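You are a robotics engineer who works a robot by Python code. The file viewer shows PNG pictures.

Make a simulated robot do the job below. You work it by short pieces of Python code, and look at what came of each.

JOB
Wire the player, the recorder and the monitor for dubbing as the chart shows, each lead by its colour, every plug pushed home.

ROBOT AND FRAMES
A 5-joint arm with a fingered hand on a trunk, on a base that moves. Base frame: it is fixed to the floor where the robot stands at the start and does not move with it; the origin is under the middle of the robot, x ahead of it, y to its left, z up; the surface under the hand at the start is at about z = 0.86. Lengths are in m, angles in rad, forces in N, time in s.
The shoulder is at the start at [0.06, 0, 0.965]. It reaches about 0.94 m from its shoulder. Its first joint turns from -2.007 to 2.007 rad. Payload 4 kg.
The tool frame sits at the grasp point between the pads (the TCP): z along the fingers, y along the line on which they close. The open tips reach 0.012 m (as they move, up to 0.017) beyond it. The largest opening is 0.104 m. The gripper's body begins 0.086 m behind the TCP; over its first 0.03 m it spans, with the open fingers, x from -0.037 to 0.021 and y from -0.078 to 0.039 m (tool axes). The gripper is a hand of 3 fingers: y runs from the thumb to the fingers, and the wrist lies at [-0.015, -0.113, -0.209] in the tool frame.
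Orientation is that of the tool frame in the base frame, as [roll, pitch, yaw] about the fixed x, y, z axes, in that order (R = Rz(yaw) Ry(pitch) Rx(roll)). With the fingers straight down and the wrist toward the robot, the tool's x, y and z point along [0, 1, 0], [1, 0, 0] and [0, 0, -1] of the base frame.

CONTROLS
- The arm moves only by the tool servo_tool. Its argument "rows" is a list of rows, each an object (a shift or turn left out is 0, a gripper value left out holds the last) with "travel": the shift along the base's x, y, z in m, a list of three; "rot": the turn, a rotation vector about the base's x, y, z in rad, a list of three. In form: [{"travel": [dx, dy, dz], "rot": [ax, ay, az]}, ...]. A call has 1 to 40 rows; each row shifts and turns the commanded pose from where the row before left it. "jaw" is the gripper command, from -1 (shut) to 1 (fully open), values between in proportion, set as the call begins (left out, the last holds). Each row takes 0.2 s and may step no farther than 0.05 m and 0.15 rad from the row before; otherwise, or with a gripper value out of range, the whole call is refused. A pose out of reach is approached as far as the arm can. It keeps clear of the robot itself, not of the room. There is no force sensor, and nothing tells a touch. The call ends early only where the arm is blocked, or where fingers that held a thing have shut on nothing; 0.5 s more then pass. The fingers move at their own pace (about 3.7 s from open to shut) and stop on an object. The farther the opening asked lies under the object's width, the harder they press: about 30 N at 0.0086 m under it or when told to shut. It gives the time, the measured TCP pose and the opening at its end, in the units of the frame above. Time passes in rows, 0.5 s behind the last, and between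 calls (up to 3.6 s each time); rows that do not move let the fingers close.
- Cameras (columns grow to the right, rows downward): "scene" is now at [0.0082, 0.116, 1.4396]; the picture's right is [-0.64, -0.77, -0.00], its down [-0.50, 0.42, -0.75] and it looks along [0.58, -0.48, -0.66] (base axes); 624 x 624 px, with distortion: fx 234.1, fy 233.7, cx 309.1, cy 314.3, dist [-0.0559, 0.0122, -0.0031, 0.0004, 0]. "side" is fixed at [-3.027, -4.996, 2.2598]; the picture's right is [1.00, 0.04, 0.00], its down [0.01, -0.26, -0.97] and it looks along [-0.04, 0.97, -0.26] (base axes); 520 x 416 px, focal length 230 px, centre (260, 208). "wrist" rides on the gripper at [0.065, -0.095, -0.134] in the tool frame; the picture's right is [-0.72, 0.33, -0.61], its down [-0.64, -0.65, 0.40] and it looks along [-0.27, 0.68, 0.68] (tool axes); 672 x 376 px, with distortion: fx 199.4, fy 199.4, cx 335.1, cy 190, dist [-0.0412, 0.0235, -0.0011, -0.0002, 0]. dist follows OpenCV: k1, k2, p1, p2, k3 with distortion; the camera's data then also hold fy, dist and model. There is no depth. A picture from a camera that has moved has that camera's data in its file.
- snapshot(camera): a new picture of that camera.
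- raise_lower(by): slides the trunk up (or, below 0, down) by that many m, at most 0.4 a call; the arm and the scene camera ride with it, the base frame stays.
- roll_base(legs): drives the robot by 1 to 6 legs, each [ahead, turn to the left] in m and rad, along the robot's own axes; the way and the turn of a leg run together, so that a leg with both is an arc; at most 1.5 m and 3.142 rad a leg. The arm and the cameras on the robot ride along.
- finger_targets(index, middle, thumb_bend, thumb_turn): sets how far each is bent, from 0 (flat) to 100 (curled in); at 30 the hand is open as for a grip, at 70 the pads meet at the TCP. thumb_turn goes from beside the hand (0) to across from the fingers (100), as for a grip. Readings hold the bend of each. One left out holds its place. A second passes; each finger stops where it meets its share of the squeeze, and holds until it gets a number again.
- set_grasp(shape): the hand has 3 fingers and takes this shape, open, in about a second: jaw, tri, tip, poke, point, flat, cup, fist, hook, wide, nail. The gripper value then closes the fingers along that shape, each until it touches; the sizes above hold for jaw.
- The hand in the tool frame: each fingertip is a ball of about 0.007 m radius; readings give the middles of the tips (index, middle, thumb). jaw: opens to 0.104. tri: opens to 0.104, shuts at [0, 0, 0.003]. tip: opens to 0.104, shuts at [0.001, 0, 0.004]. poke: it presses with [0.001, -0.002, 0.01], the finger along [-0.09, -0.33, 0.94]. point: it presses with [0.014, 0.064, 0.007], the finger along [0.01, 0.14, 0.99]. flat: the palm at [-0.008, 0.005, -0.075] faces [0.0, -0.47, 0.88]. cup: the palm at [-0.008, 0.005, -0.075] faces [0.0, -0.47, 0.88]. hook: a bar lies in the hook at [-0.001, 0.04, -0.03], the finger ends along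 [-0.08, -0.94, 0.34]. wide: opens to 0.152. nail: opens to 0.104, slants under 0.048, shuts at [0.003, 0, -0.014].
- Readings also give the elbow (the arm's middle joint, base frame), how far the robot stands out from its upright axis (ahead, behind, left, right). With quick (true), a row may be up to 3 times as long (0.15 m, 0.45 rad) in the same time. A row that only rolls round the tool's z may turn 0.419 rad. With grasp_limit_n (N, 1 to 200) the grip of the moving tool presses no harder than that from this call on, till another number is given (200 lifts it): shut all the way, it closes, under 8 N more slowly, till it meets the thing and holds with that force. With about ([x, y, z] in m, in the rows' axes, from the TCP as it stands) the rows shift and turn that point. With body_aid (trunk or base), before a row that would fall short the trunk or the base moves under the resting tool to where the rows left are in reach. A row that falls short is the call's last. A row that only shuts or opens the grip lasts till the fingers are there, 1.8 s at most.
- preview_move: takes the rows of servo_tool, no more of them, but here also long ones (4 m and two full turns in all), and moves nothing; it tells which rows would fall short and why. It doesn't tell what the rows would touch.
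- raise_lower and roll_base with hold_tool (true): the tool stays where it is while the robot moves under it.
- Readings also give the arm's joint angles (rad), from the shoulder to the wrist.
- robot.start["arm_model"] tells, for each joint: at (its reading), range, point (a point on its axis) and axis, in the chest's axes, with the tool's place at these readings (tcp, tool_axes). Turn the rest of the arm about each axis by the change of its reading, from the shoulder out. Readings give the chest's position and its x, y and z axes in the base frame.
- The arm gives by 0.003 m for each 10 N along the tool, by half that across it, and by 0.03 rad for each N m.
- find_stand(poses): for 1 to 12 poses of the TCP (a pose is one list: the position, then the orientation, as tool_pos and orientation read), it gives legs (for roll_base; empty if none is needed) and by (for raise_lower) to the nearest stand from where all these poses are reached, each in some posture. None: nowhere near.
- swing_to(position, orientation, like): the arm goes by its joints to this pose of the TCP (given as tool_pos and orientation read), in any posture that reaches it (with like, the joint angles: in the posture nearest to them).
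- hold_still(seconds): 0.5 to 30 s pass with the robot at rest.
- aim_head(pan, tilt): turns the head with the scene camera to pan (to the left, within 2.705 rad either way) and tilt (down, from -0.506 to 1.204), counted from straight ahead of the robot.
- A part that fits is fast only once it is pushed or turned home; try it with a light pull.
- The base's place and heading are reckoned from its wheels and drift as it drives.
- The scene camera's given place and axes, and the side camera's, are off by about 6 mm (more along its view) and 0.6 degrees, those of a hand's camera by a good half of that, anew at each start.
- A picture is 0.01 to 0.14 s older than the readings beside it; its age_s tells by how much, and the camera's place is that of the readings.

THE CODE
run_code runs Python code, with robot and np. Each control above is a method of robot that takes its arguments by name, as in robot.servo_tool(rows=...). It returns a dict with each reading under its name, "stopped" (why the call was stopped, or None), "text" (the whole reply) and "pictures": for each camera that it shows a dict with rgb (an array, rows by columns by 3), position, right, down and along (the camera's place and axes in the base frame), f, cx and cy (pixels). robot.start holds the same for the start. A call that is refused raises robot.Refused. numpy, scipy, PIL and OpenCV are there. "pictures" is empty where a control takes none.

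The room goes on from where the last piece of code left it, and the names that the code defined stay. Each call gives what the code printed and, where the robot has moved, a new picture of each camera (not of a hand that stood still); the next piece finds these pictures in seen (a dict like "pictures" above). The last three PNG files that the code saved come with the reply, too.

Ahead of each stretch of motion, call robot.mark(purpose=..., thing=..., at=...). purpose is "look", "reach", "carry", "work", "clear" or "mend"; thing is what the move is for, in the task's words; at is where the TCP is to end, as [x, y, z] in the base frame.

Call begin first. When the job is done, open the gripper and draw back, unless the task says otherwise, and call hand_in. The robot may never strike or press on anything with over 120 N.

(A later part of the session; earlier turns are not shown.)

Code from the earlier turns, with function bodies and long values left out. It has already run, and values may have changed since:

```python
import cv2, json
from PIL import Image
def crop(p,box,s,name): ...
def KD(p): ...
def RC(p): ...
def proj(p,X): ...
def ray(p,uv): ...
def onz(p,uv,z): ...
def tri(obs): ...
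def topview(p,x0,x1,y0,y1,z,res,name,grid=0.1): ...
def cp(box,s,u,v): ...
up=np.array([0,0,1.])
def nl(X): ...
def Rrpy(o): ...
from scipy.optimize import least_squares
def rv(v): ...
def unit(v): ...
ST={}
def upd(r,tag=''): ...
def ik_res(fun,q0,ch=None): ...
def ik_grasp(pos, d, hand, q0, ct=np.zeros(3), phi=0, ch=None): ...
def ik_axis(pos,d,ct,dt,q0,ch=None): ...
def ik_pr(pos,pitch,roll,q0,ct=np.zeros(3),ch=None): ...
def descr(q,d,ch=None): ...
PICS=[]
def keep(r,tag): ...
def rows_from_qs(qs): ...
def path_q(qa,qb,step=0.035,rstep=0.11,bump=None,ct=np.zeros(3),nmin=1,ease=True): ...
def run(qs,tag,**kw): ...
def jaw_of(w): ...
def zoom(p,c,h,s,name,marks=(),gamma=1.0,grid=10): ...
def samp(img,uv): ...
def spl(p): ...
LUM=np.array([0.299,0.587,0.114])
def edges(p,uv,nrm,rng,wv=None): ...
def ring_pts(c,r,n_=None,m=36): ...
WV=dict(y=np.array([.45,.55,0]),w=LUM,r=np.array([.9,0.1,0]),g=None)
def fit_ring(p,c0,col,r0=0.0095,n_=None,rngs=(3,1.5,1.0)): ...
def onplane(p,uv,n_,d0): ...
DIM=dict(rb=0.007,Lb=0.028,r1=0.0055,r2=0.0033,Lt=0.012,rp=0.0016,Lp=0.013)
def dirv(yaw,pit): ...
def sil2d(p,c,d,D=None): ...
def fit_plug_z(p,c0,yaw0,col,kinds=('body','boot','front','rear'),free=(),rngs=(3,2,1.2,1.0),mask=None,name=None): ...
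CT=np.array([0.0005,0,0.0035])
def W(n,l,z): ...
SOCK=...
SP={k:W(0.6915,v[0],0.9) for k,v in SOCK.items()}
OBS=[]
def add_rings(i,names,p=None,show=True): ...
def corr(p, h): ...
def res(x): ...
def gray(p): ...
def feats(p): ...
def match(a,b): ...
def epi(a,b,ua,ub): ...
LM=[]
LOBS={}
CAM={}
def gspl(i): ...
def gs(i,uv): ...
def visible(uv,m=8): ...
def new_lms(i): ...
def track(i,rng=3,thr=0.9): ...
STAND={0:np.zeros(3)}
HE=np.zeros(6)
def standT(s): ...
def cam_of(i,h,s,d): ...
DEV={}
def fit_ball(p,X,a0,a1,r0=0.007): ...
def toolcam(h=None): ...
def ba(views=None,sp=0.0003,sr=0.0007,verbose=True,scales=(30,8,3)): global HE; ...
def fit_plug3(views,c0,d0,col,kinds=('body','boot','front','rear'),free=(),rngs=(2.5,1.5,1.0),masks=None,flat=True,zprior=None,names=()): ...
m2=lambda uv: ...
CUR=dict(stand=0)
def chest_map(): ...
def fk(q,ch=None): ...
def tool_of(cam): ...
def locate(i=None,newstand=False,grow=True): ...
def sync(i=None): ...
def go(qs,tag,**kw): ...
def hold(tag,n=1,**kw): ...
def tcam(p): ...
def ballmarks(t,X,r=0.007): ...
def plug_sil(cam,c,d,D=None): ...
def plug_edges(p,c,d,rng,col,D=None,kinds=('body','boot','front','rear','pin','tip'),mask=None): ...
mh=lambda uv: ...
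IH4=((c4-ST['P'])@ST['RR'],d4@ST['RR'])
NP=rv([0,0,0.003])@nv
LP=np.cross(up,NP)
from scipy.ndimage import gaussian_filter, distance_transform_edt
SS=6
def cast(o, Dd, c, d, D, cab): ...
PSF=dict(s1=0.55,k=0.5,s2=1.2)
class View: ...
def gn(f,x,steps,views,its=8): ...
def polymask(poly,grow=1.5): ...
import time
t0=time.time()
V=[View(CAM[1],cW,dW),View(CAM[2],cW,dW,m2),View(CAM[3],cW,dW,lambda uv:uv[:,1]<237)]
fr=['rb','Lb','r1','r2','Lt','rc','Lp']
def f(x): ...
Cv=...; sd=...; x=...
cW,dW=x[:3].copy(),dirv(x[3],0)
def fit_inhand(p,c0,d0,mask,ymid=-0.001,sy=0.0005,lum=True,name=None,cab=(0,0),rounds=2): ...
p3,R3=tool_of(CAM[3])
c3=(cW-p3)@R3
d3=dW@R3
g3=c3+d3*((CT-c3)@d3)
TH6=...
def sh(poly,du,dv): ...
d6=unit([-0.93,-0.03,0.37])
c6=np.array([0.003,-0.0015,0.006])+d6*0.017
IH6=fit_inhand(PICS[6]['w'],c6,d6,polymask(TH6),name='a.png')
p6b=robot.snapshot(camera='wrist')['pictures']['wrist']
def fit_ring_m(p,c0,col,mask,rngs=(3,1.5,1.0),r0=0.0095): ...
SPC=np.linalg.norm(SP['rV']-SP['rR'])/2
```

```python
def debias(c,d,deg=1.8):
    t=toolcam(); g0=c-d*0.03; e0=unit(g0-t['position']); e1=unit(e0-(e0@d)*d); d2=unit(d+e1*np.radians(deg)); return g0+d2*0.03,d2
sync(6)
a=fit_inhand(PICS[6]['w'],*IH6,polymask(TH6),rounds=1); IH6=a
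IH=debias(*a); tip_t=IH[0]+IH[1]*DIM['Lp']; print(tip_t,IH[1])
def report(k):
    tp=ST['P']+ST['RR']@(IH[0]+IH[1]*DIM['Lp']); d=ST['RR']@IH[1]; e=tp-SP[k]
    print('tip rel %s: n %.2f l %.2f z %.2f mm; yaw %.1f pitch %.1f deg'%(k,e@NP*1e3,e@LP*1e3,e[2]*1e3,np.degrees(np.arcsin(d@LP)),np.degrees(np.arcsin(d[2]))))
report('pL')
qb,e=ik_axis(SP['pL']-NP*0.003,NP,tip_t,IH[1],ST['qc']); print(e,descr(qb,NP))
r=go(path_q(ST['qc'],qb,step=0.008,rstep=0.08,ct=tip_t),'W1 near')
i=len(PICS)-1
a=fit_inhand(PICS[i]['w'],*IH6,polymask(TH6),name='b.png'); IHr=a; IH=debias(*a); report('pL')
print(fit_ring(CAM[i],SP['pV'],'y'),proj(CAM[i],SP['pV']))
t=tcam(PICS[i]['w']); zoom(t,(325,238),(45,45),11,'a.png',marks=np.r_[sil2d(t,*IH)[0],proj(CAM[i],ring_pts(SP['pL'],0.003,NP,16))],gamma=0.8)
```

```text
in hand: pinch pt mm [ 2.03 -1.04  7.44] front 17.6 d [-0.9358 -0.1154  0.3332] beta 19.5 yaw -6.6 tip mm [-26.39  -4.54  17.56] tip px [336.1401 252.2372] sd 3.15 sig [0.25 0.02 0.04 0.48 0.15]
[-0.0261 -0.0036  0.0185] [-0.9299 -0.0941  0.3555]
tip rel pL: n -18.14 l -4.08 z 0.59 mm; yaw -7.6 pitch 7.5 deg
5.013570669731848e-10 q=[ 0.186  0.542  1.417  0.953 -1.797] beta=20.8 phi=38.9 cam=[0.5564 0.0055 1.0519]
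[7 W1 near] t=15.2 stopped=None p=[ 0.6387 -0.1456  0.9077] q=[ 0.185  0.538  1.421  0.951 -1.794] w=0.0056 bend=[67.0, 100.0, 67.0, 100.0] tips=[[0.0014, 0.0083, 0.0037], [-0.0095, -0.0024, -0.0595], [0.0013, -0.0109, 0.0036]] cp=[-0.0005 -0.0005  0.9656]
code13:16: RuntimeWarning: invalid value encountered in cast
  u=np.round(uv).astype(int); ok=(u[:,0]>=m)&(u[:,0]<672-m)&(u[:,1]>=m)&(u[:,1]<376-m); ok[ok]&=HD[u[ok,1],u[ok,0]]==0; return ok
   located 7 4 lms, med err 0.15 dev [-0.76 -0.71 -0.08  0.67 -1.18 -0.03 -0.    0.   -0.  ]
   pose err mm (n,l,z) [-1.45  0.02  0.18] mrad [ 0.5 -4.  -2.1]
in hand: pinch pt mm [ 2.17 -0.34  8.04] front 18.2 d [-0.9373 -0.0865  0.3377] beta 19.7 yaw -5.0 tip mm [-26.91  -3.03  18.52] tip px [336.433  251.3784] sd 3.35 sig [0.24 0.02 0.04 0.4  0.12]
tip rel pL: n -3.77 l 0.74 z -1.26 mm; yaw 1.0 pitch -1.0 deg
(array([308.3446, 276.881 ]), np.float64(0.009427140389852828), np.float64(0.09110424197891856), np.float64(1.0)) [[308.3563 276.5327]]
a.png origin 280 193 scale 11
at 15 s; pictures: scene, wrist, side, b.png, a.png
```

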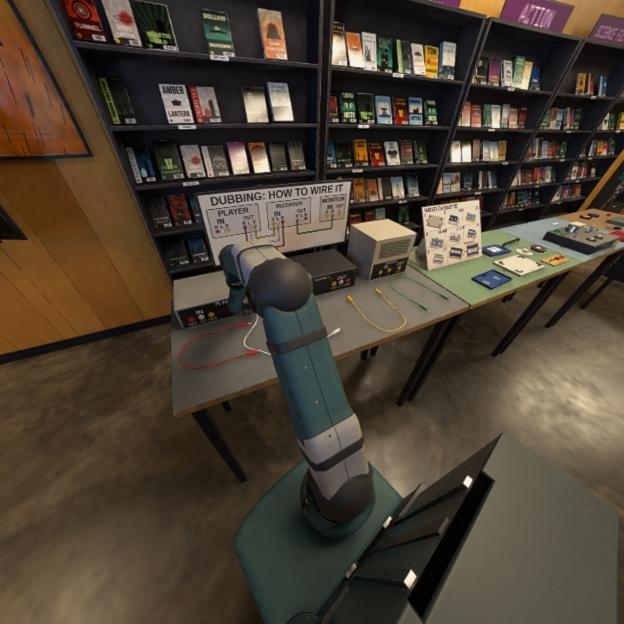

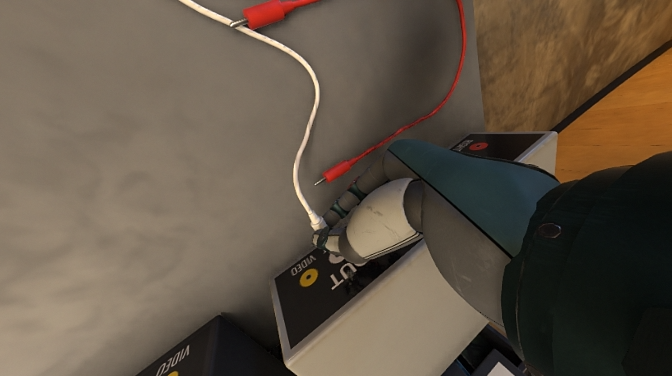

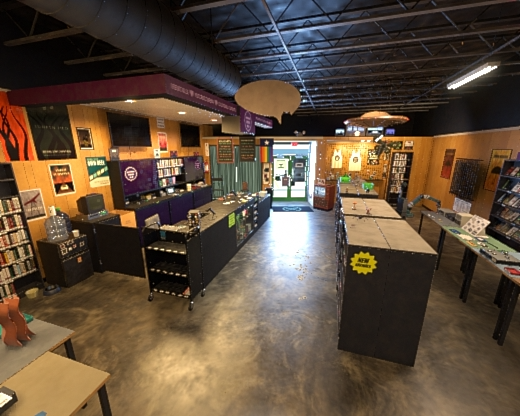

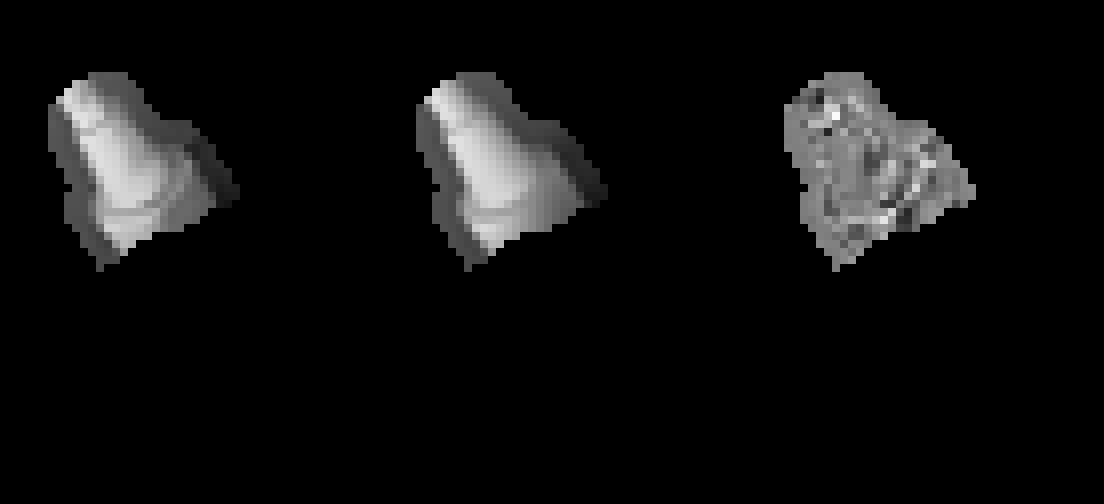

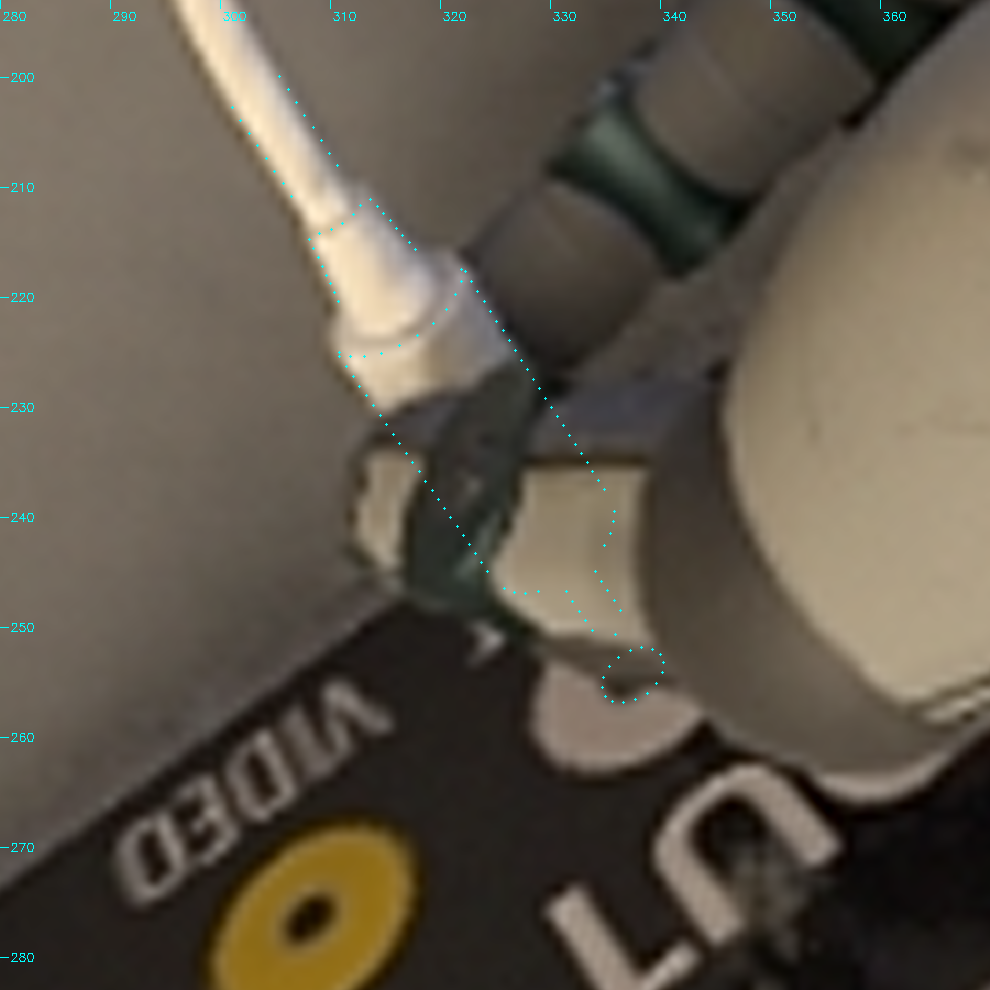

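```python
import warnings; warnings.filterwarnings('ignore')
SP['pIR']=onplane(CAM[6],[(470,133)],NP,SP['pV']@NP)[0]; SP['pIR'][2]=SP['pV'][2]; SP['pIL']=SP['pIR']-LP*SPC; SP['pIV']=SP['pIR']-2*LP*SPC
PLUGGED=set()
def locate(i=None,newstand=False,grow=True,rings=None):
    i=len(PICS)-1 if i is None else i; P=PICS[i]; P.setdefault('stand',CUR['stand']); s0=STAND[P['stand']].copy(); x=np.zeros(9)
    cm=lambda x:cam_of(i,HE,s0+x[6:],x[:6]); CAM[i]=cm(x); OBS[:]=[o for o in OBS if o[0]!=i]; known={o[1] for o in OBS}|{'pL','pR'}; er=-1
    for rng in ((12,4,2) if newstand else (3,2)):
        track(i,rng,0.88); js=[j for (v,j) in LOBS if v==i]; ro=[]
        if rng<10:
            for k in SP:
                if k in PLUGGED: continue
                uv=proj(CAM[i],ring_pts(SP[k],0.0095,NP,12))
                if (k in (rings or ())) or (visible(uv,3).all() and unit(SP[k]-CAM[i]['position'])@NP>0.12 and unit(SP[k]-CAM[i]['position'])@CAM[i]['along']>0.45):
                    try: u,r_,rms,fr=fit_ring(CAM[i],SP[k],SOCK[k][1],n_=NP,rngs=(2.5,1.2,1.0))
                    except Exception: continue
                    if rms<0.22 and fr>0.85 and abs(r_-0.0095)<0.0005: ro.append((k,u))
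        rk=[o for o in ro if o[0] in known]
        if len(js)+len(rk)<1: continue
        X=np.array([LM[j]['X'] for j in js]+[SP[k] for k,u in rk]); U=np.array([LOBS[(i,j)] for j in js]+[u for k,u in rk]); sg=np.r_[[0.3]*len(js),[0.08]*len(rk)][:,None]
        for sc in (30,3):
            def f(x):
                e=(proj(cm(x),X)-U)/sg; n2=(e*e).sum(1,keepdims=True)/sc**2+1e-12
                return np.r_[(e*np.sqrt(np.log1p(n2)/n2)).ravel(),x[:3]/0.0004,x[3:6]/0.0012,x[6:]/(0.01 if newstand else 1e-6)]
            x=least_squares(f,x,x_scale=1e-3).x
        CAM[i]=cm(x); er=np.median(np.linalg.norm(proj(CAM[i],X)-U,axis=1))
    OBS.extend((i,k,u) for k,u in ro)
    print('   located',i,len(js),'lms',[k for k,u in ro],'med err %.2f'%er,'dev',np.round(x[:9 if newstand else 6]*1e3,2))
    DEV[i]=x[:6].copy(); STAND[P['stand']]=s0+x[6:]
    if grow: new_lms(i)
    sync(i); return CAM[i]
locate(7,grow=False,rings=['pV'])
ba(views=[0,1,2,3,5,6,7],sp=0.0004,sr=0.0012); SP['pL']=SP['pV']+LP*SPC; SP['pR']=SP['pV']+LP*2*SPC; sync(7)
for lum in(True,False):
    a=fit_inhand(PICS[7]['w'],*IH6,polymask(TH6),ymid=-0.001,sy=0.00005,lum=lum); IH=debias(*a); report('pL')
IH=debias(*IH6); report('pL')
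```

```text
located 7 7 lms ['pV'] med err 0.13 dev [-0.58 -0.93 -0.09  0.82 -2.06 -0.16]
cost 200/675 HE mm/mrad [ 1.99  1.92  0.57  1.41 -2.57  3.81] +- [0.35 0.31 0.59 1.56 1.17 1.16] {}
0 31 med err 0.03 [-0.15  0.38 -0.14 -1.68 -0.99 -0.69]
1 130 med err 0.02 [-0.05  0.15  0.08 -0.39 -0.55 -0.36]
2 129 med err 0.03 [-0.08  0.41  0.38 -0.5  -0.2  -1.  ]
3 96 med err 0.03 [ 0.7  -0.33 -0.14 -0.3   0.78  1.96]
5 129 med err 0.03 [-0.01 -0.2  -0.41  2.1   1.33 -0.07]
6 9 med err 0.01 [-0.05  0.13  0.37  0.57  0.68  0.09]
7 8 med err 0.02 [-0.29 -0.47 -0.15  0.28 -1.18  0.2 ]
{'mA': [0.6904, -0.5738, 0.9005], 'mB': [0.6904, -0.6234, 0.9005], 'mO': [0.6904, -0.6832, 0.9005], 'oL': [0.6908, -0.3662, 0.9005], 'oR': [0.6908, -0.4, 0.9005], 'oV': [0.6907, -0.3324, 0.9005], 'pV': [0.6909, -0.0165, 0.9005], 'rL': [0.6908, -0.1849, 0.9005], 'rR': [0.6907, -0.2187, 0.9005], 'rV': [0.6907, -0.1509, 0.9006]}
in hand: pinch pt mm [ 1.92 -0.98  7.21] front 17.5 d [-0.9377 -0.0915  0.3352] beta 19.6 yaw -5.2 tip mm [-26.5   -3.75  17.37] tip px [336.7005 251.7655] sd 3.34 sig [0.09 0.02 0.03 0.34 0.12]
tip rel pL: n -5.17 l 0.89 z 0.75 mm; yaw 0.9 pitch -0.7 deg
in hand: pinch pt mm [ 1.91 -0.99  7.17] front 17.5 d [-0.9379 -0.0894  0.3352] beta 19.6 yaw -5.1 tip mm [-26.48  -3.7   17.31] tip px [336.7453 251.6922] sd 2.01 sig [0.06 0.01 0.02 0.22 0.07]
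tip rel pL: n -5.21 l 0.96 z 0.76 mm; yaw 1.0 pitch -0.8 deg
tip rel pL: n -5.10 l 0.16 z 1.07 mm; yaw -0.1 pitch 0.2 deg
at 15 s; pictures: none, as the robot has not moved
```

```python
IHr=a; IH=debias(*a)
def tip_path(k,pts,dirs=None):
    # pts: tip offsets from the socket in mm (n,l,z)
    tip_t=IH[0]+IH[1]*DIM['Lp']; qs=[ST['qc']]
    for j,o in enumerate(pts):
        q,e=ik_axis(SP[k]+(NP*o[0]+LP*o[1]+up*o[2])*1e-3,NP if dirs is None else dirs[j],tip_t,IH[1],qs[-1]); assert e<1e-4,e; qs.append(q)
    return qs
def shift_path(pts,d_t=None):
    # pure shifts in mm (n,l,z) from where the hand is, the plug's direction kept
    d_t=IH[1] if d_t is None else d_t; p,R=fk(ST['qc']); qs=[ST['qc']]; ct=IH[0]
    for o in pts:
        q,e=ik_axis(p+R@ct+(NP*o[0]+LP*o[1]+up*o[2])*1e-3,R@d_t,ct,d_t,qs[-1]); assert e<1e-4,e; qs.append(q)
    return qs
def view_hand(k=None,name='a.png',c=(325,238),h=45,s=11,gamma=0.8):
    i=len(PICS)-1; t=tcam(PICS[i]['w']); m=sil2d(t,*IH)[0]
    if k: m=np.r_[m,proj(CAM[i],ring_pts(SP[k],0.003,NP,16))]
    zoom(t,c,h,s,name,marks=m,gamma=gamma)
robot.mark(purpose='work',thing='white plug into player OUT L',at=[float(x) for x in ST['p']+NP*0.019])
r=go(tip_path('pL',[(-3,0.1,0.15),(-1,0.1,0.15),(1,0.1,0.15),(3.5,0.1,0.15),(6,0.1,0.15)]),'W1 half')
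i=len(PICS)-1
report('pL'); view_hand('pL')
IHr=fit_inhand(PICS[i]['w'],*IHr,polymask(TH6),ymid=-0.001,sy=0.00005); IH=debias(*IHr); report('pL')
```

```text
[8 W1 half] t=16.7 stopped=None p=[ 0.6499 -0.1492  0.9066] q=[ 0.187  0.565  1.381  0.953 -1.785] w=0.0052 bend=[67.0, 100.0, 68.0, 100.0] tips=[[0.0014, 0.0083, 0.0037], [-0.0095, -0.0024, -0.0595], [0.0006, -0.0102, 0.0025]] cp=[-0.0009 -0.0005  0.9657]
   located 8 8 lms ['pIR'] med err 0.06 dev [-0.37 -0.21  0.17  0.18 -0.98  0.37]
   pose err mm (n,l,z) [-0.84  0.22  0.06] mrad [0.1 4.9 6.6]
tip rel pL: n 5.16 l 0.53 z 0.07 mm; yaw 0.4 pitch -0.3 deg
a.png origin 280 193 scale 11
in hand: pinch pt mm [ 1.98 -1.    7.22] front 16.8 d [-0.9328 -0.1388  0.3327] beta 19.4 yaw -8.0 tip mm [-25.6   -5.1   17.06] tip px [335.7662 252.404 ] sd 3.12 sig [0.08 0.01 0.03 0.29 0.11]
tip rel pL: n 4.42 l -0.64 z 0.93 mm; yaw -1.8 pitch 1.5 deg
at 17 s; pictures: scene, wrist, side, a.png
```

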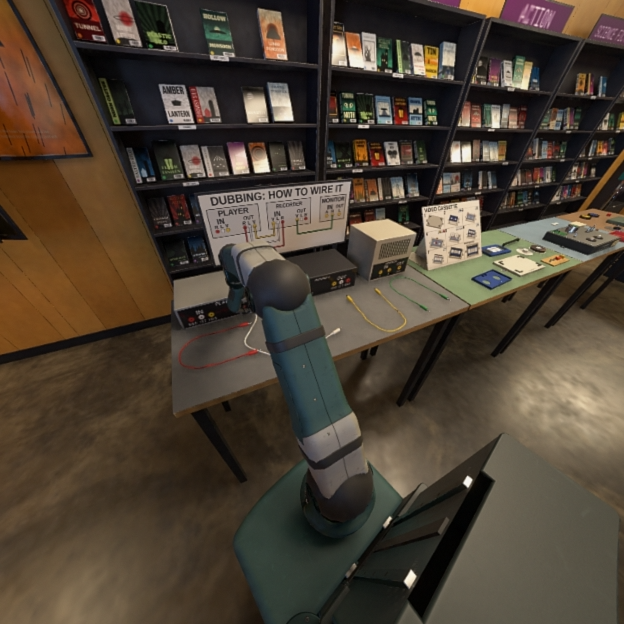

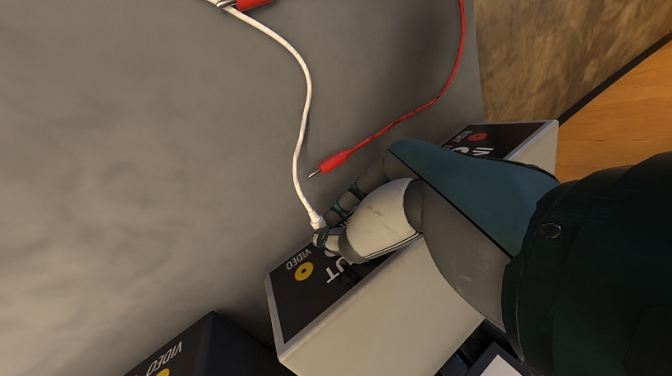

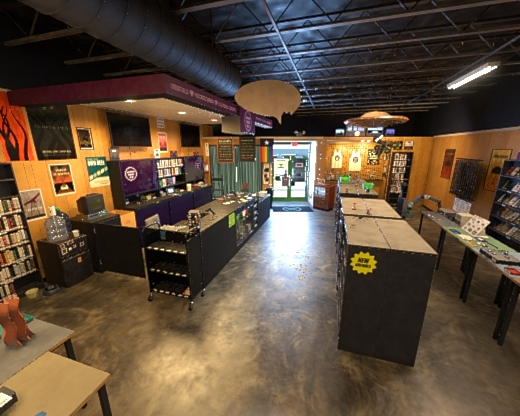

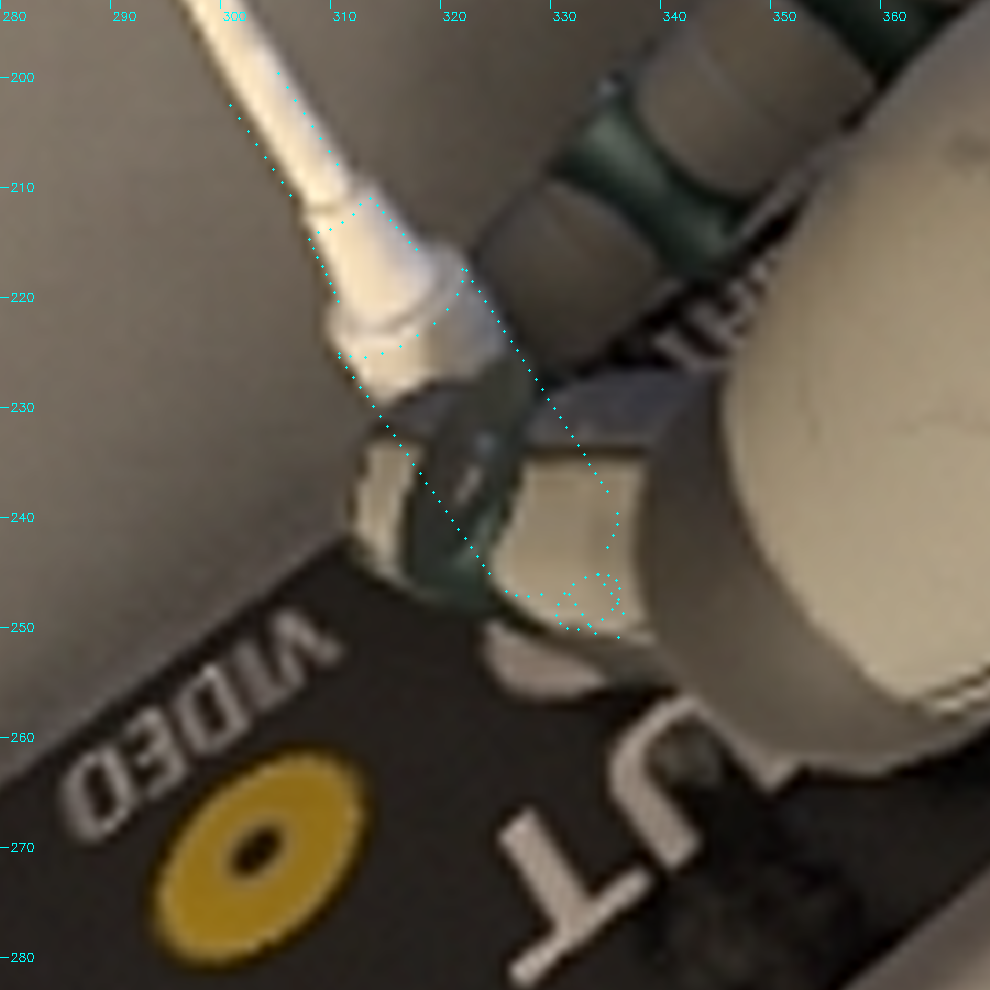

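```python
locate(8,grow=False,rings=['pV']); report('pL')
r=go(shift_path([(2.5,0,0),(5,0,0),(7.5,0,0),(9.5,0,0),(11,0,0)]),'W1 home')
i=len(PICS)-1; locate(i,grow=False,rings=['pV'])
report('pL'); view_hand('pL')
IHr=fit_inhand(PICS[i]['w'],*IHr,polymask(TH6),ymid=-0.001,sy=0.00005); IH=debias(*IHr); report('pL')
```

```text
located 8 8 lms ['pIR', 'pV'] med err 0.08 dev [-0.19 -0.32  0.16 -0.06 -1.35  0.41]
tip rel pL: n 4.40 l -0.52 z 0.98 mm; yaw -1.8 pitch 1.5 deg
[9 W1 home] t=18.0 stopped=None p=[ 0.6592 -0.1511  0.9078] q=[ 0.187  0.597  1.328  0.972 -1.785] w=0.0001 bend=[70.0, 95.0, 71.0, 100.0] tips=[[0.0013, 0.0042, 0.0035], [-0.0089, -0.0028, -0.0492], [0.001, -0.0055, 0.0033]] cp=[-0.001  -0.0002  0.9657]
   located 9 10 lms ['pIR'] med err 0.19 dev [-0.04 -1.2  -0.38  1.73 -0.22  0.29]
   pose err mm (n,l,z) [-0.72  1.    0.26] mrad [-0.3 -1.5  1.3]
   located 9 15 lms ['pIR', 'pV'] med err 0.10 dev [ 0.25 -1.33 -0.38  1.36 -0.85  0.38]
tip rel pL: n 14.71 l 0.68 z 1.35 mm; yaw -1.7 pitch 1.6 deg
a.png origin 280 193 scale 11
in hand: pinch pt mm [ 1.88 -1.    7.05] front 16.6 d [-0.9362 -0.1237  0.3291] beta 19.2 yaw -7.1 tip mm [-25.66  -4.64  16.73] tip px [336.1845 251.9458] sd 3.45 sig [0.19 0.05 0.07 0.75 0.29]
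tip rel pL: n 14.60 l 1.24 z 1.32 mm; yaw -0.9 pitch 1.3 deg
at 18 s; pictures: scene, wrist, side, a.png
```

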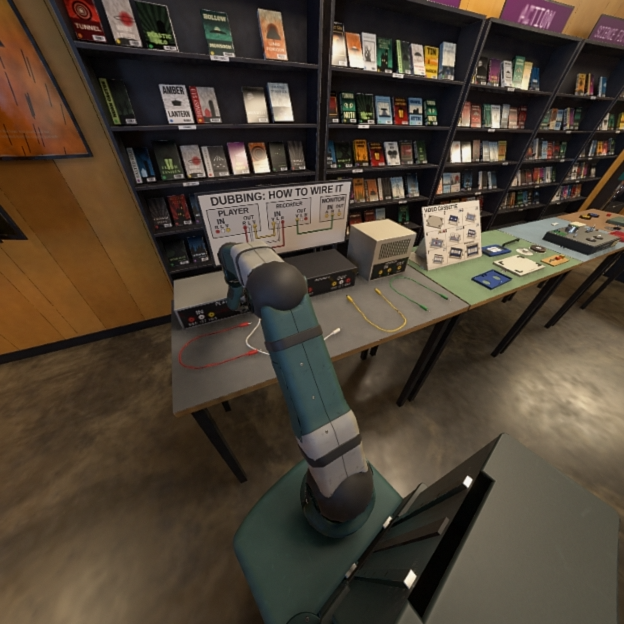

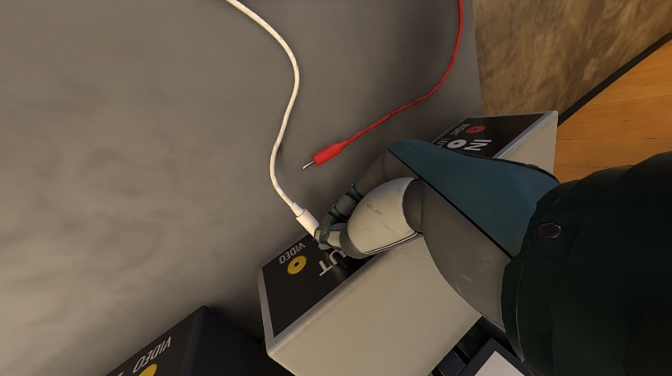

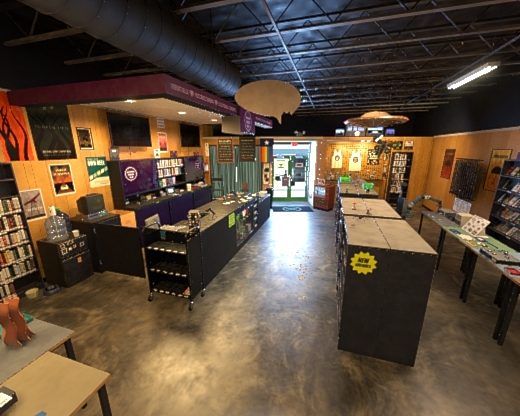

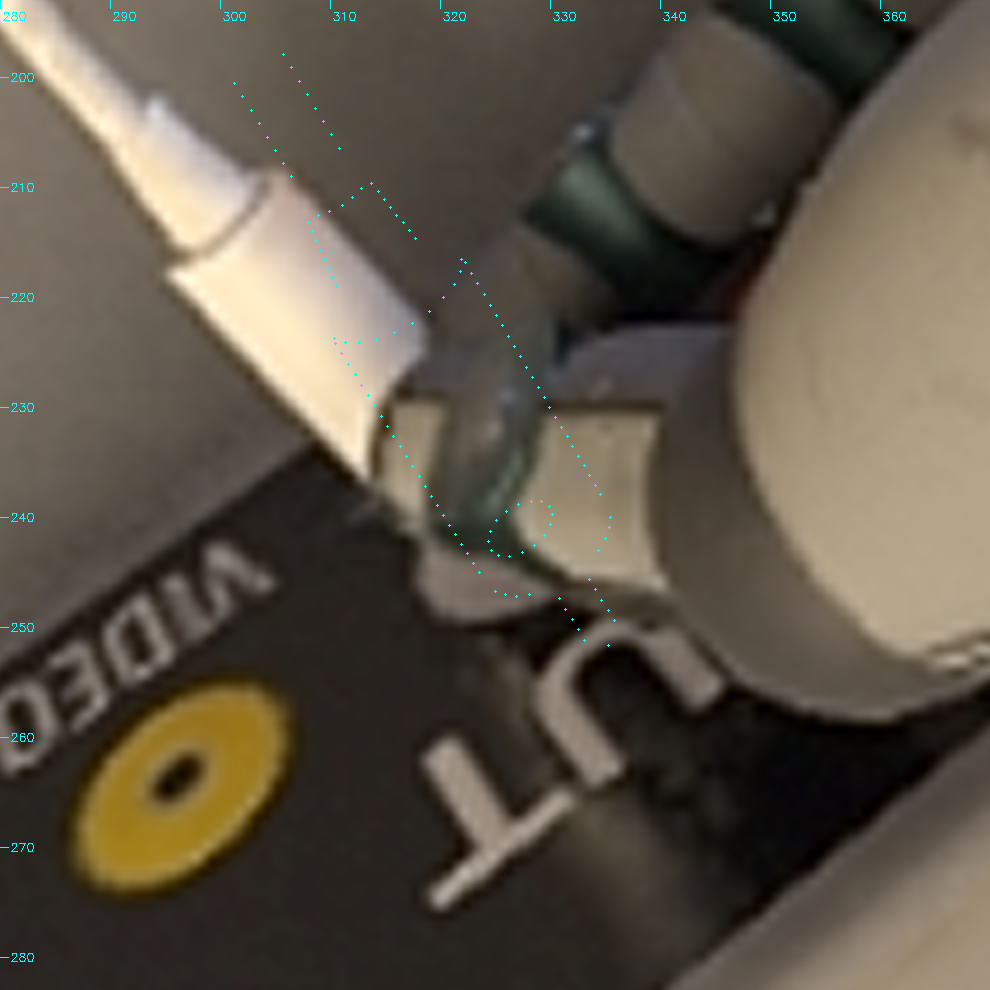

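```python
p=robot.snapshot(camera='wrist')['pictures']['wrist']; s=robot.snapshot(camera='scene')['pictures']['scene']
zoom(p,(310,225),(45,45),11,'a.png',gamma=0.8)
zoom(s,(252,308),(25,25),18,'b.png',gamma=0.7)
def fit_world(cams,c0,d0,masks,prior=None,lum=True,name=None,rounds=2,cab=(0,0)):
    c,d=np.array(c0),unit(d0)
    for rd in range(rounds):
        V=[View(t,c,d,m,lum=lum) for t,m in zip(cams,masks)]; g0=c-d*0.02; e0=unit(g0-cams[-1]['position']); e2=unit(np.cross(d,e0)); e1=np.cross(e2,d); e3=np.cross(e0,e2); dd=d.copy()
        def un(x):
            d=unit(dd+e1*x[3]+e2*x[4]); return g0+e0*x[0]+e2*x[1]+e3*x[2]+d*0.02,d
        def f(x):
            c,d=un(x); return np.concatenate([v.model(c,d,DIM,x[5:],PSF) for v in V]+[[8*x[5]/0.15],8*np.array(prior(c,d) if prior else [])])
        x,Cv,sd=gn(f,np.r_[np.zeros(5),cab],[5e-4,2e-4,2e-4,.02,.015,.05,.03],V); c,d=un(x); cab=x[5:]
    print('plug front nl',nl(c)[0],'tip',nl(c+d*DIM['Lp'])[0],'yaw %.1f pitch %.1f sd %.2f'%(np.degrees(np.arctan2(d@LP,d@NP)),np.degrees(np.arcsin(d[2])),sd))
    if name: Image.fromarray(V[-1].show(7)).save(name)
    return c,d
def guess(p,uv_rear,uv_front,z): 
    a=onz(p,[uv_rear],z)[0]; b=onz(p,[uv_front],z)[0]; d=unit(b-a); return a+d*DIM['Lb'],d
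c,d=guess(CAM[9],(300.3,213),(314,226.5),0.9)
TH9=[(313,238),(313.5,231),(316,227),(319.5,224),(322.5,219),(360,214),(360,270),(325,246),(319,241)]
c9,d9=fit_world([CAM[9]],c,d,[polymask(TH9)],name='c.png',rounds=3); print(nl(SP['pL']))
```

```text
a.png origin 265 180 scale 11
b.png origin 227 283 scale 18
plug front nl [0.6803 0.0154 0.9015] tip [0.6927 0.0173 0.9042] yaw 8.4 pitch 11.8 sd 2.91
[[0.6908 0.0173 0.9005]]
at 18 s; pictures: a.png, b.png, c.png
```

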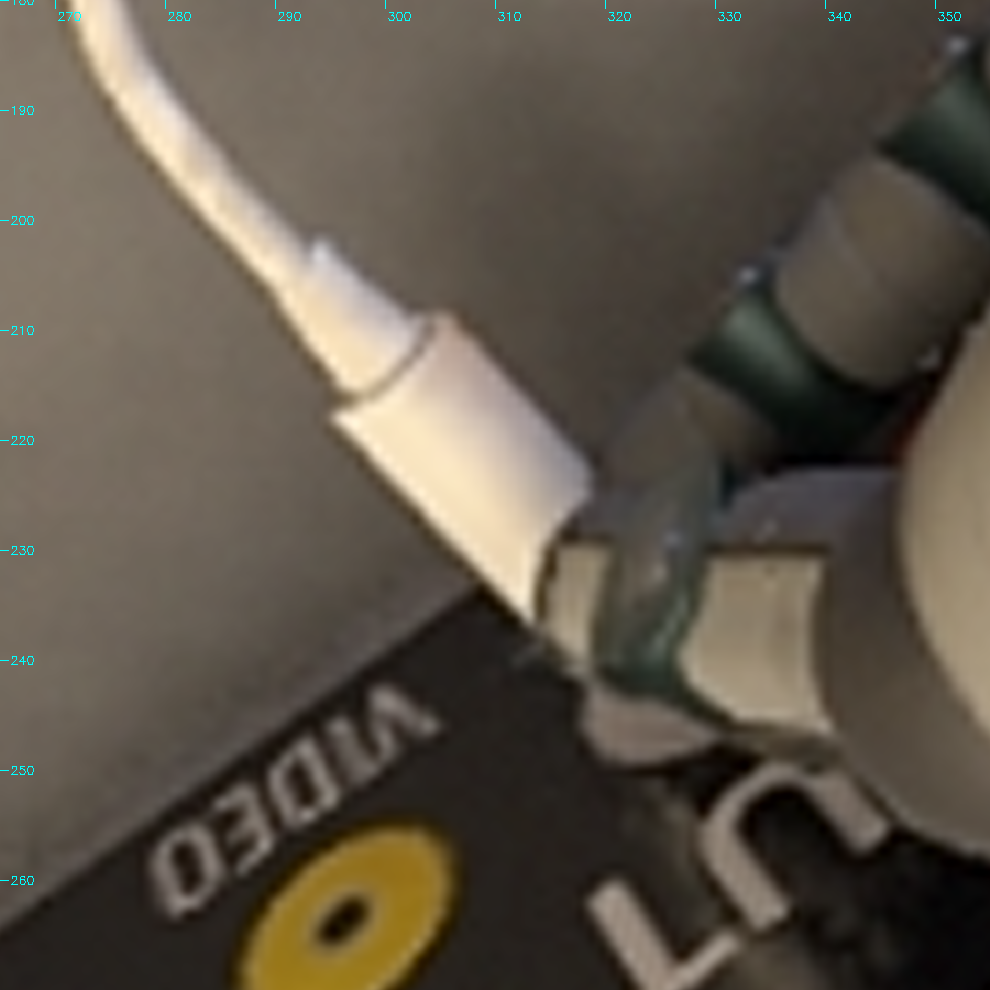

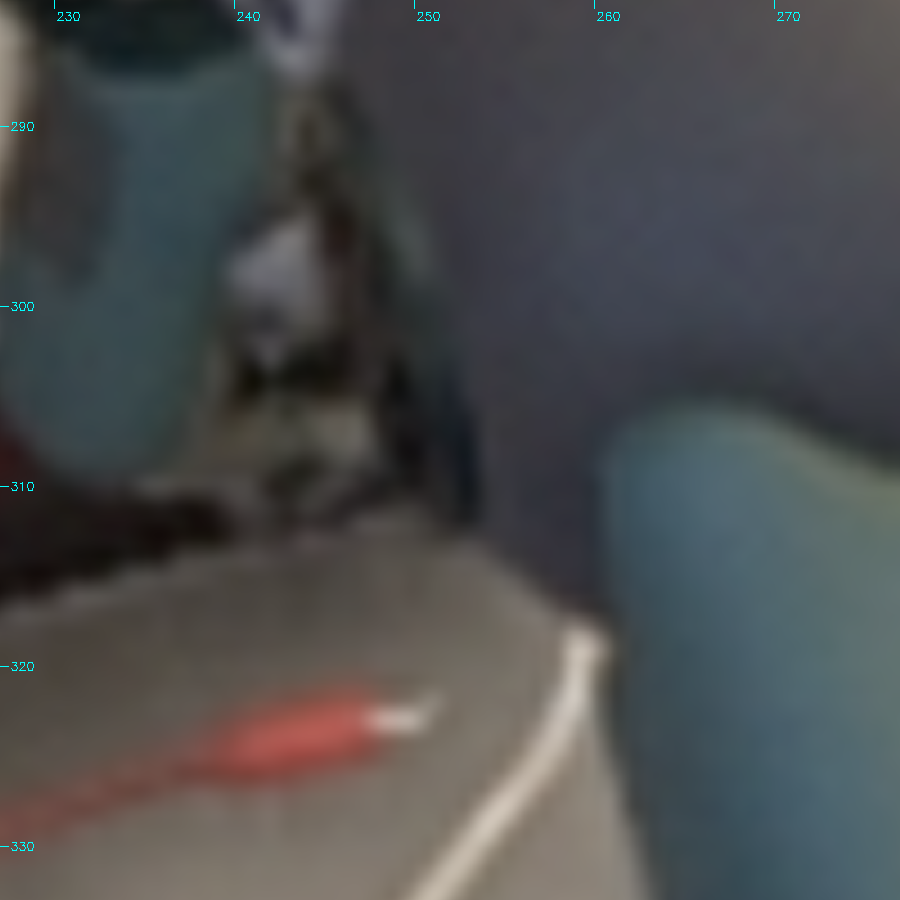

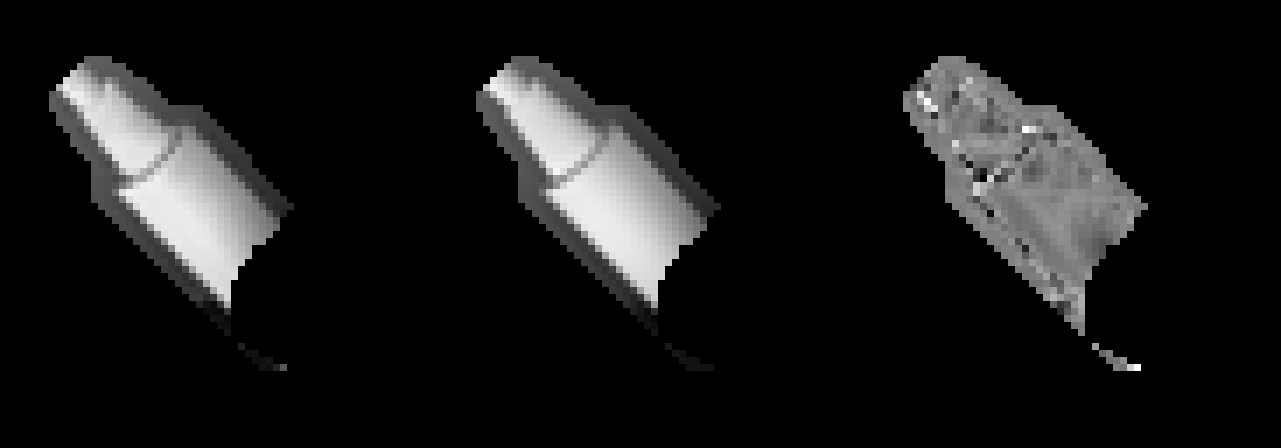

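```python
def through(k,depth=0.002,sg=0.0002):
    def pr(c,d):
        X=SP[k]+NP*depth; e=c+d*((X-c)@NP)/(d@NP)-X; return [e@LP/sg*3,e[2]/sg*3]
    return pr
c9,d9=fit_world([CAM[9]],c9+unit(c9-CAM[9]['position'])*0.004,d9,[polymask(TH9)],prior=through('pL'))
print('in tool',(c9-d9*0.018-ST['P'])@ST['RR'],d9@ST['RR'],'n in tool',NP@ST['RR'])
CG=np.array([0.001,-0.001,0.0022])
dt=unit([-0.91,0.03,0.41])
dm=unit(d9+NP)
qb,e=ik_axis(c9-d9*0.018,dm,CG,dt,ST['qc']); print(descr(qb,NP),d9@fk(qb)[1],NP@fk(qb)[1])
for q in path_q(ST['qc'],qb,step=0.005,ct=CG):
    p,R=fk(q); c=(c9-p)@R; d=d9@R; print(c+d*((CG-c)@d))
```

```text
plug front nl [0.6813 0.0154 0.8986] tip [0.6938 0.0173 0.9007] yaw 8.3 pitch 9.5 sd 3.04
in tool [ 0.0164 -0.001   0.0105] [-0.9869 -0.0669  0.1471] n in tool [-0.9302 -0.076   0.3591]
q=[ 0.199  0.458  1.625  0.622 -1.824] beta=30.5 phi=39.1 cam=[ 0.537  -0.0043  1.0185] [-0.9508  0.0327  0.308 ] [-0.8608  0.027   0.5082]
[ 0.0026 -0.002   0.0126]
[ 0.0026 -0.0018  0.011 ]
[ 0.0024 -0.0015  0.0086]
[ 0.002  -0.0013  0.006 ]
[ 0.0015 -0.0011  0.0037]
[ 0.001  -0.001   0.0022]
at 18 s; pictures: none, as the robot has not moved
```

```python
qb,e=ik_axis(c9-d9*0.0185,NP,CG,unit([-0.915,-0.02,0.40]),ST['qc']); print(descr(qb,NP),d9@fk(qb)[1])
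robot.mark(purpose='mend',thing='white plug, slipped in the fingers',at=[float(x) for x in fk(qb)[0]])
qs=path_q(ST['qc'],qb,step=0.005,ct=CG)
r=go([qs[0]]+qs,'W1 regrip',jaw=jaw_of(0.024))
i=len(PICS)-1; locate(i,grow=False,rings=['pV'])
zoom(CAM[i],(322,232),40,12,'a.png',marks=sil2d(CAM[i],c9,d9)[0],gamma=0.8)
```

```text
q=[ 0.2    0.527  1.486  0.816 -1.783] beta=23.6 phi=38.7 cam=[ 0.552  -0.0007  1.0331] [-0.9815 -0.0115  0.191 ]
[10 W1 regrip] t=20.2 stopped=None p=[ 0.646  -0.1573  0.897 ] q=[ 0.201  0.529  1.478  0.82  -1.777] w=0.0242 bend=[60.0, 93.0, 61.0, 100.0] tips=[[0.0, 0.0189, 0.0042], [-0.009, -0.0032, -0.0476], [0.0003, -0.02, 0.0033]] cp=[-0.0006 -0.0006  0.9656]
   located 10 8 lms ['pIR'] med err 0.11 dev [-0.14 -0.54  0.58  1.21 -0.75 -2.05]
   pose err mm (n,l,z) [ 2.03 -0.87 -0.37] mrad [ 3.  -0.6 -7.5]
   located 10 14 lms ['pIR', 'pV'] med err 0.07 dev [ 0.13 -0.7   0.59  0.8  -1.4  -1.94]
a.png origin 282 192 scale 12
at 20 s; pictures: scene, wrist, side, a.png
```

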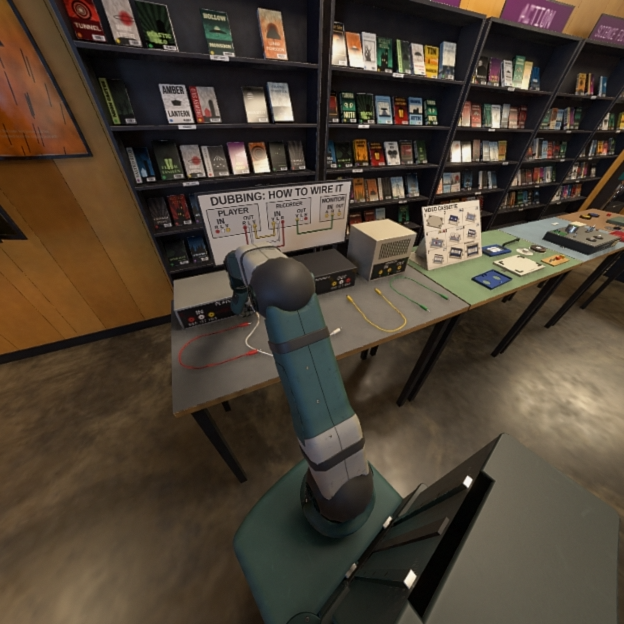

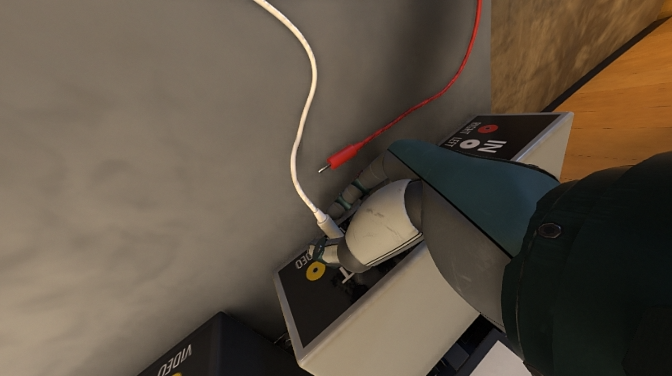

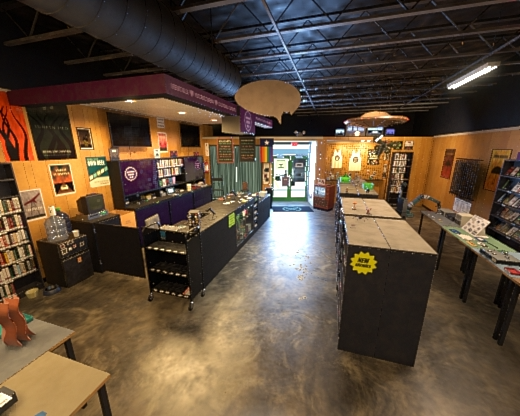

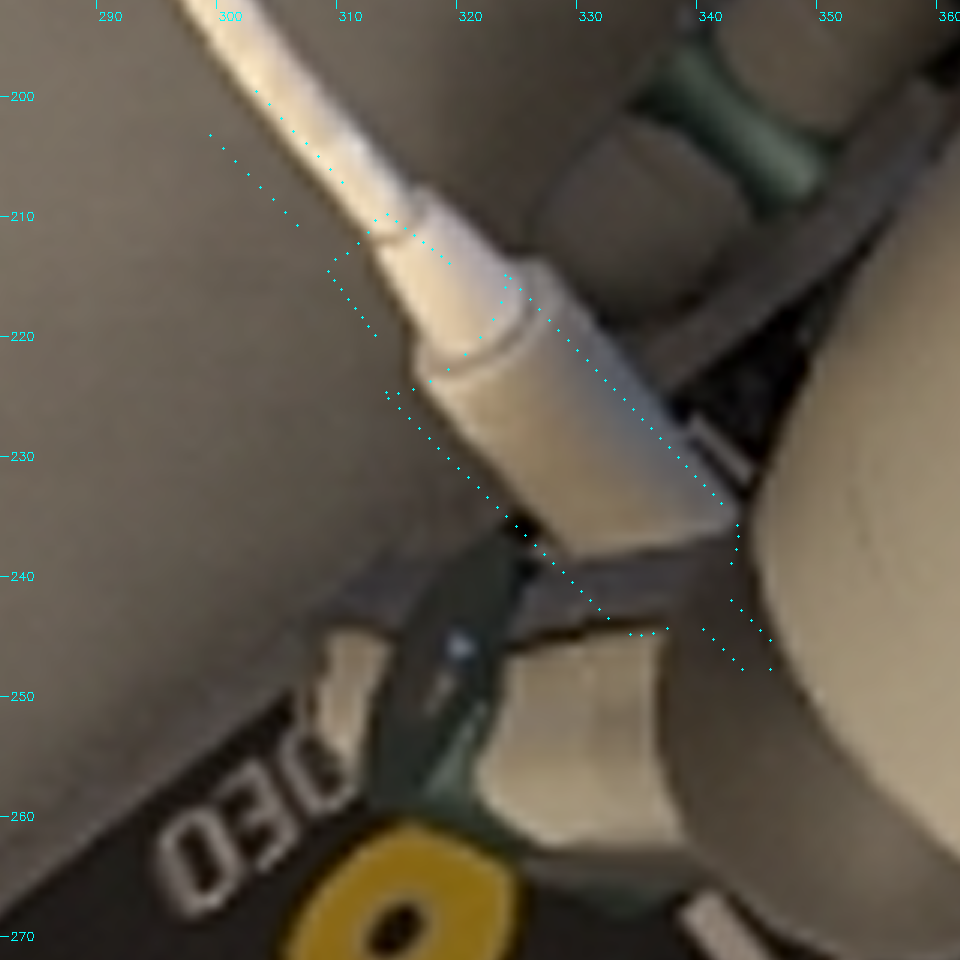

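```python
c,d=guess(CAM[10],(322.2,218.3),(336,236),0.899)
c10,d10=fit_world([CAM[10]],c,d,[lambda uv:(uv[:,1]+0.25*(uv[:,0]-330))<235],prior=through('pL'),name='a.png',rounds=3)
fit_world([CAM[10]],c10,d10,[lambda uv:(uv[:,1]+0.25*(uv[:,0]-330))<235],rounds=1)
c=(c10-ST['P'])@ST['RR']; d=d10@ST['RR']; g=c+d*((CG-c)@d); print(g,(c-g)@d,d,NP@ST['RR'])
```

```text
plug front nl [0.6818 0.0163 0.8992] tip [0.6944 0.0174 0.9007] yaw 4.7 pitch 6.7 sd 3.43
plug front nl [0.6815 0.0161 0.9005] tip [0.6941 0.0171 0.9024] yaw 4.3 pitch 8.7 sd 3.37
[ 0.0001 -0.     -0.001 ] 0.017146597455599683 [-0.9652 -0.0231  0.2603] [-0.9183 -0.014   0.3957]
at 20 s; pictures: a.png
```

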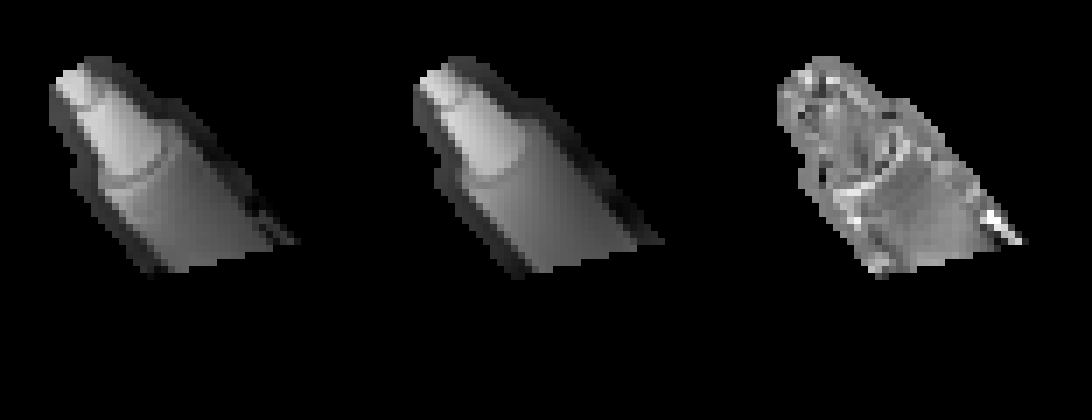

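```python
CG=np.array([0.001,-0.0008,0.0028]); dt=NP@ST['RR']
qa=ST['qc']
qb,e=ik_axis(c10-d10*0.019,NP,CG,dt,qa)
qc,e=ik_axis(SP['pL']-NP*(0.009+0.0185),NP,CG,dt,qb)
r=go([qa,qb,qb,qb,qb,qb,(qb+qc)/2,qc],'W1 regrip shut',jaw=-1,grasp_limit_n=30)
i=len(PICS)-1; locate(i,grow=False,rings=['pV'])
IH=(CG+dt*0.0185,dt); report('pL'); view_hand('pL')
```

```text
[11 W1 regrip shut] t=22.0 stopped=None p=[ 0.6451 -0.1529  0.9026] q=[ 0.192  0.518  1.48   0.831 -1.766] w=0.0041 bend=[67.0, 97.0, 68.0, 100.0] tips=[[0.0013, 0.0095, 0.0043], [-0.0091, -0.0032, -0.0549], [-0.0003, -0.0108, 0.0032]] cp=[-0.0006 -0.0007  0.9656]
   located 11 10 lms ['pIR'] med err 0.11 dev [-0.82 -0.16  0.39  0.15 -2.16 -0.98]
   pose err mm (n,l,z) [-0.6  -0.4  -0.82] mrad [-0.6  0.8 -1.4]
   located 11 11 lms ['pIR', 'pV'] med err 0.11 dev [-1.02 -0.02  0.39  0.46 -1.71 -1.04]
tip rel pL: n 3.22 l -0.58 z -0.88 mm; yaw -0.1 pitch -0.0 deg
a.png origin 280 193 scale 11
at 22 s; pictures: scene, wrist, side, a.png
```

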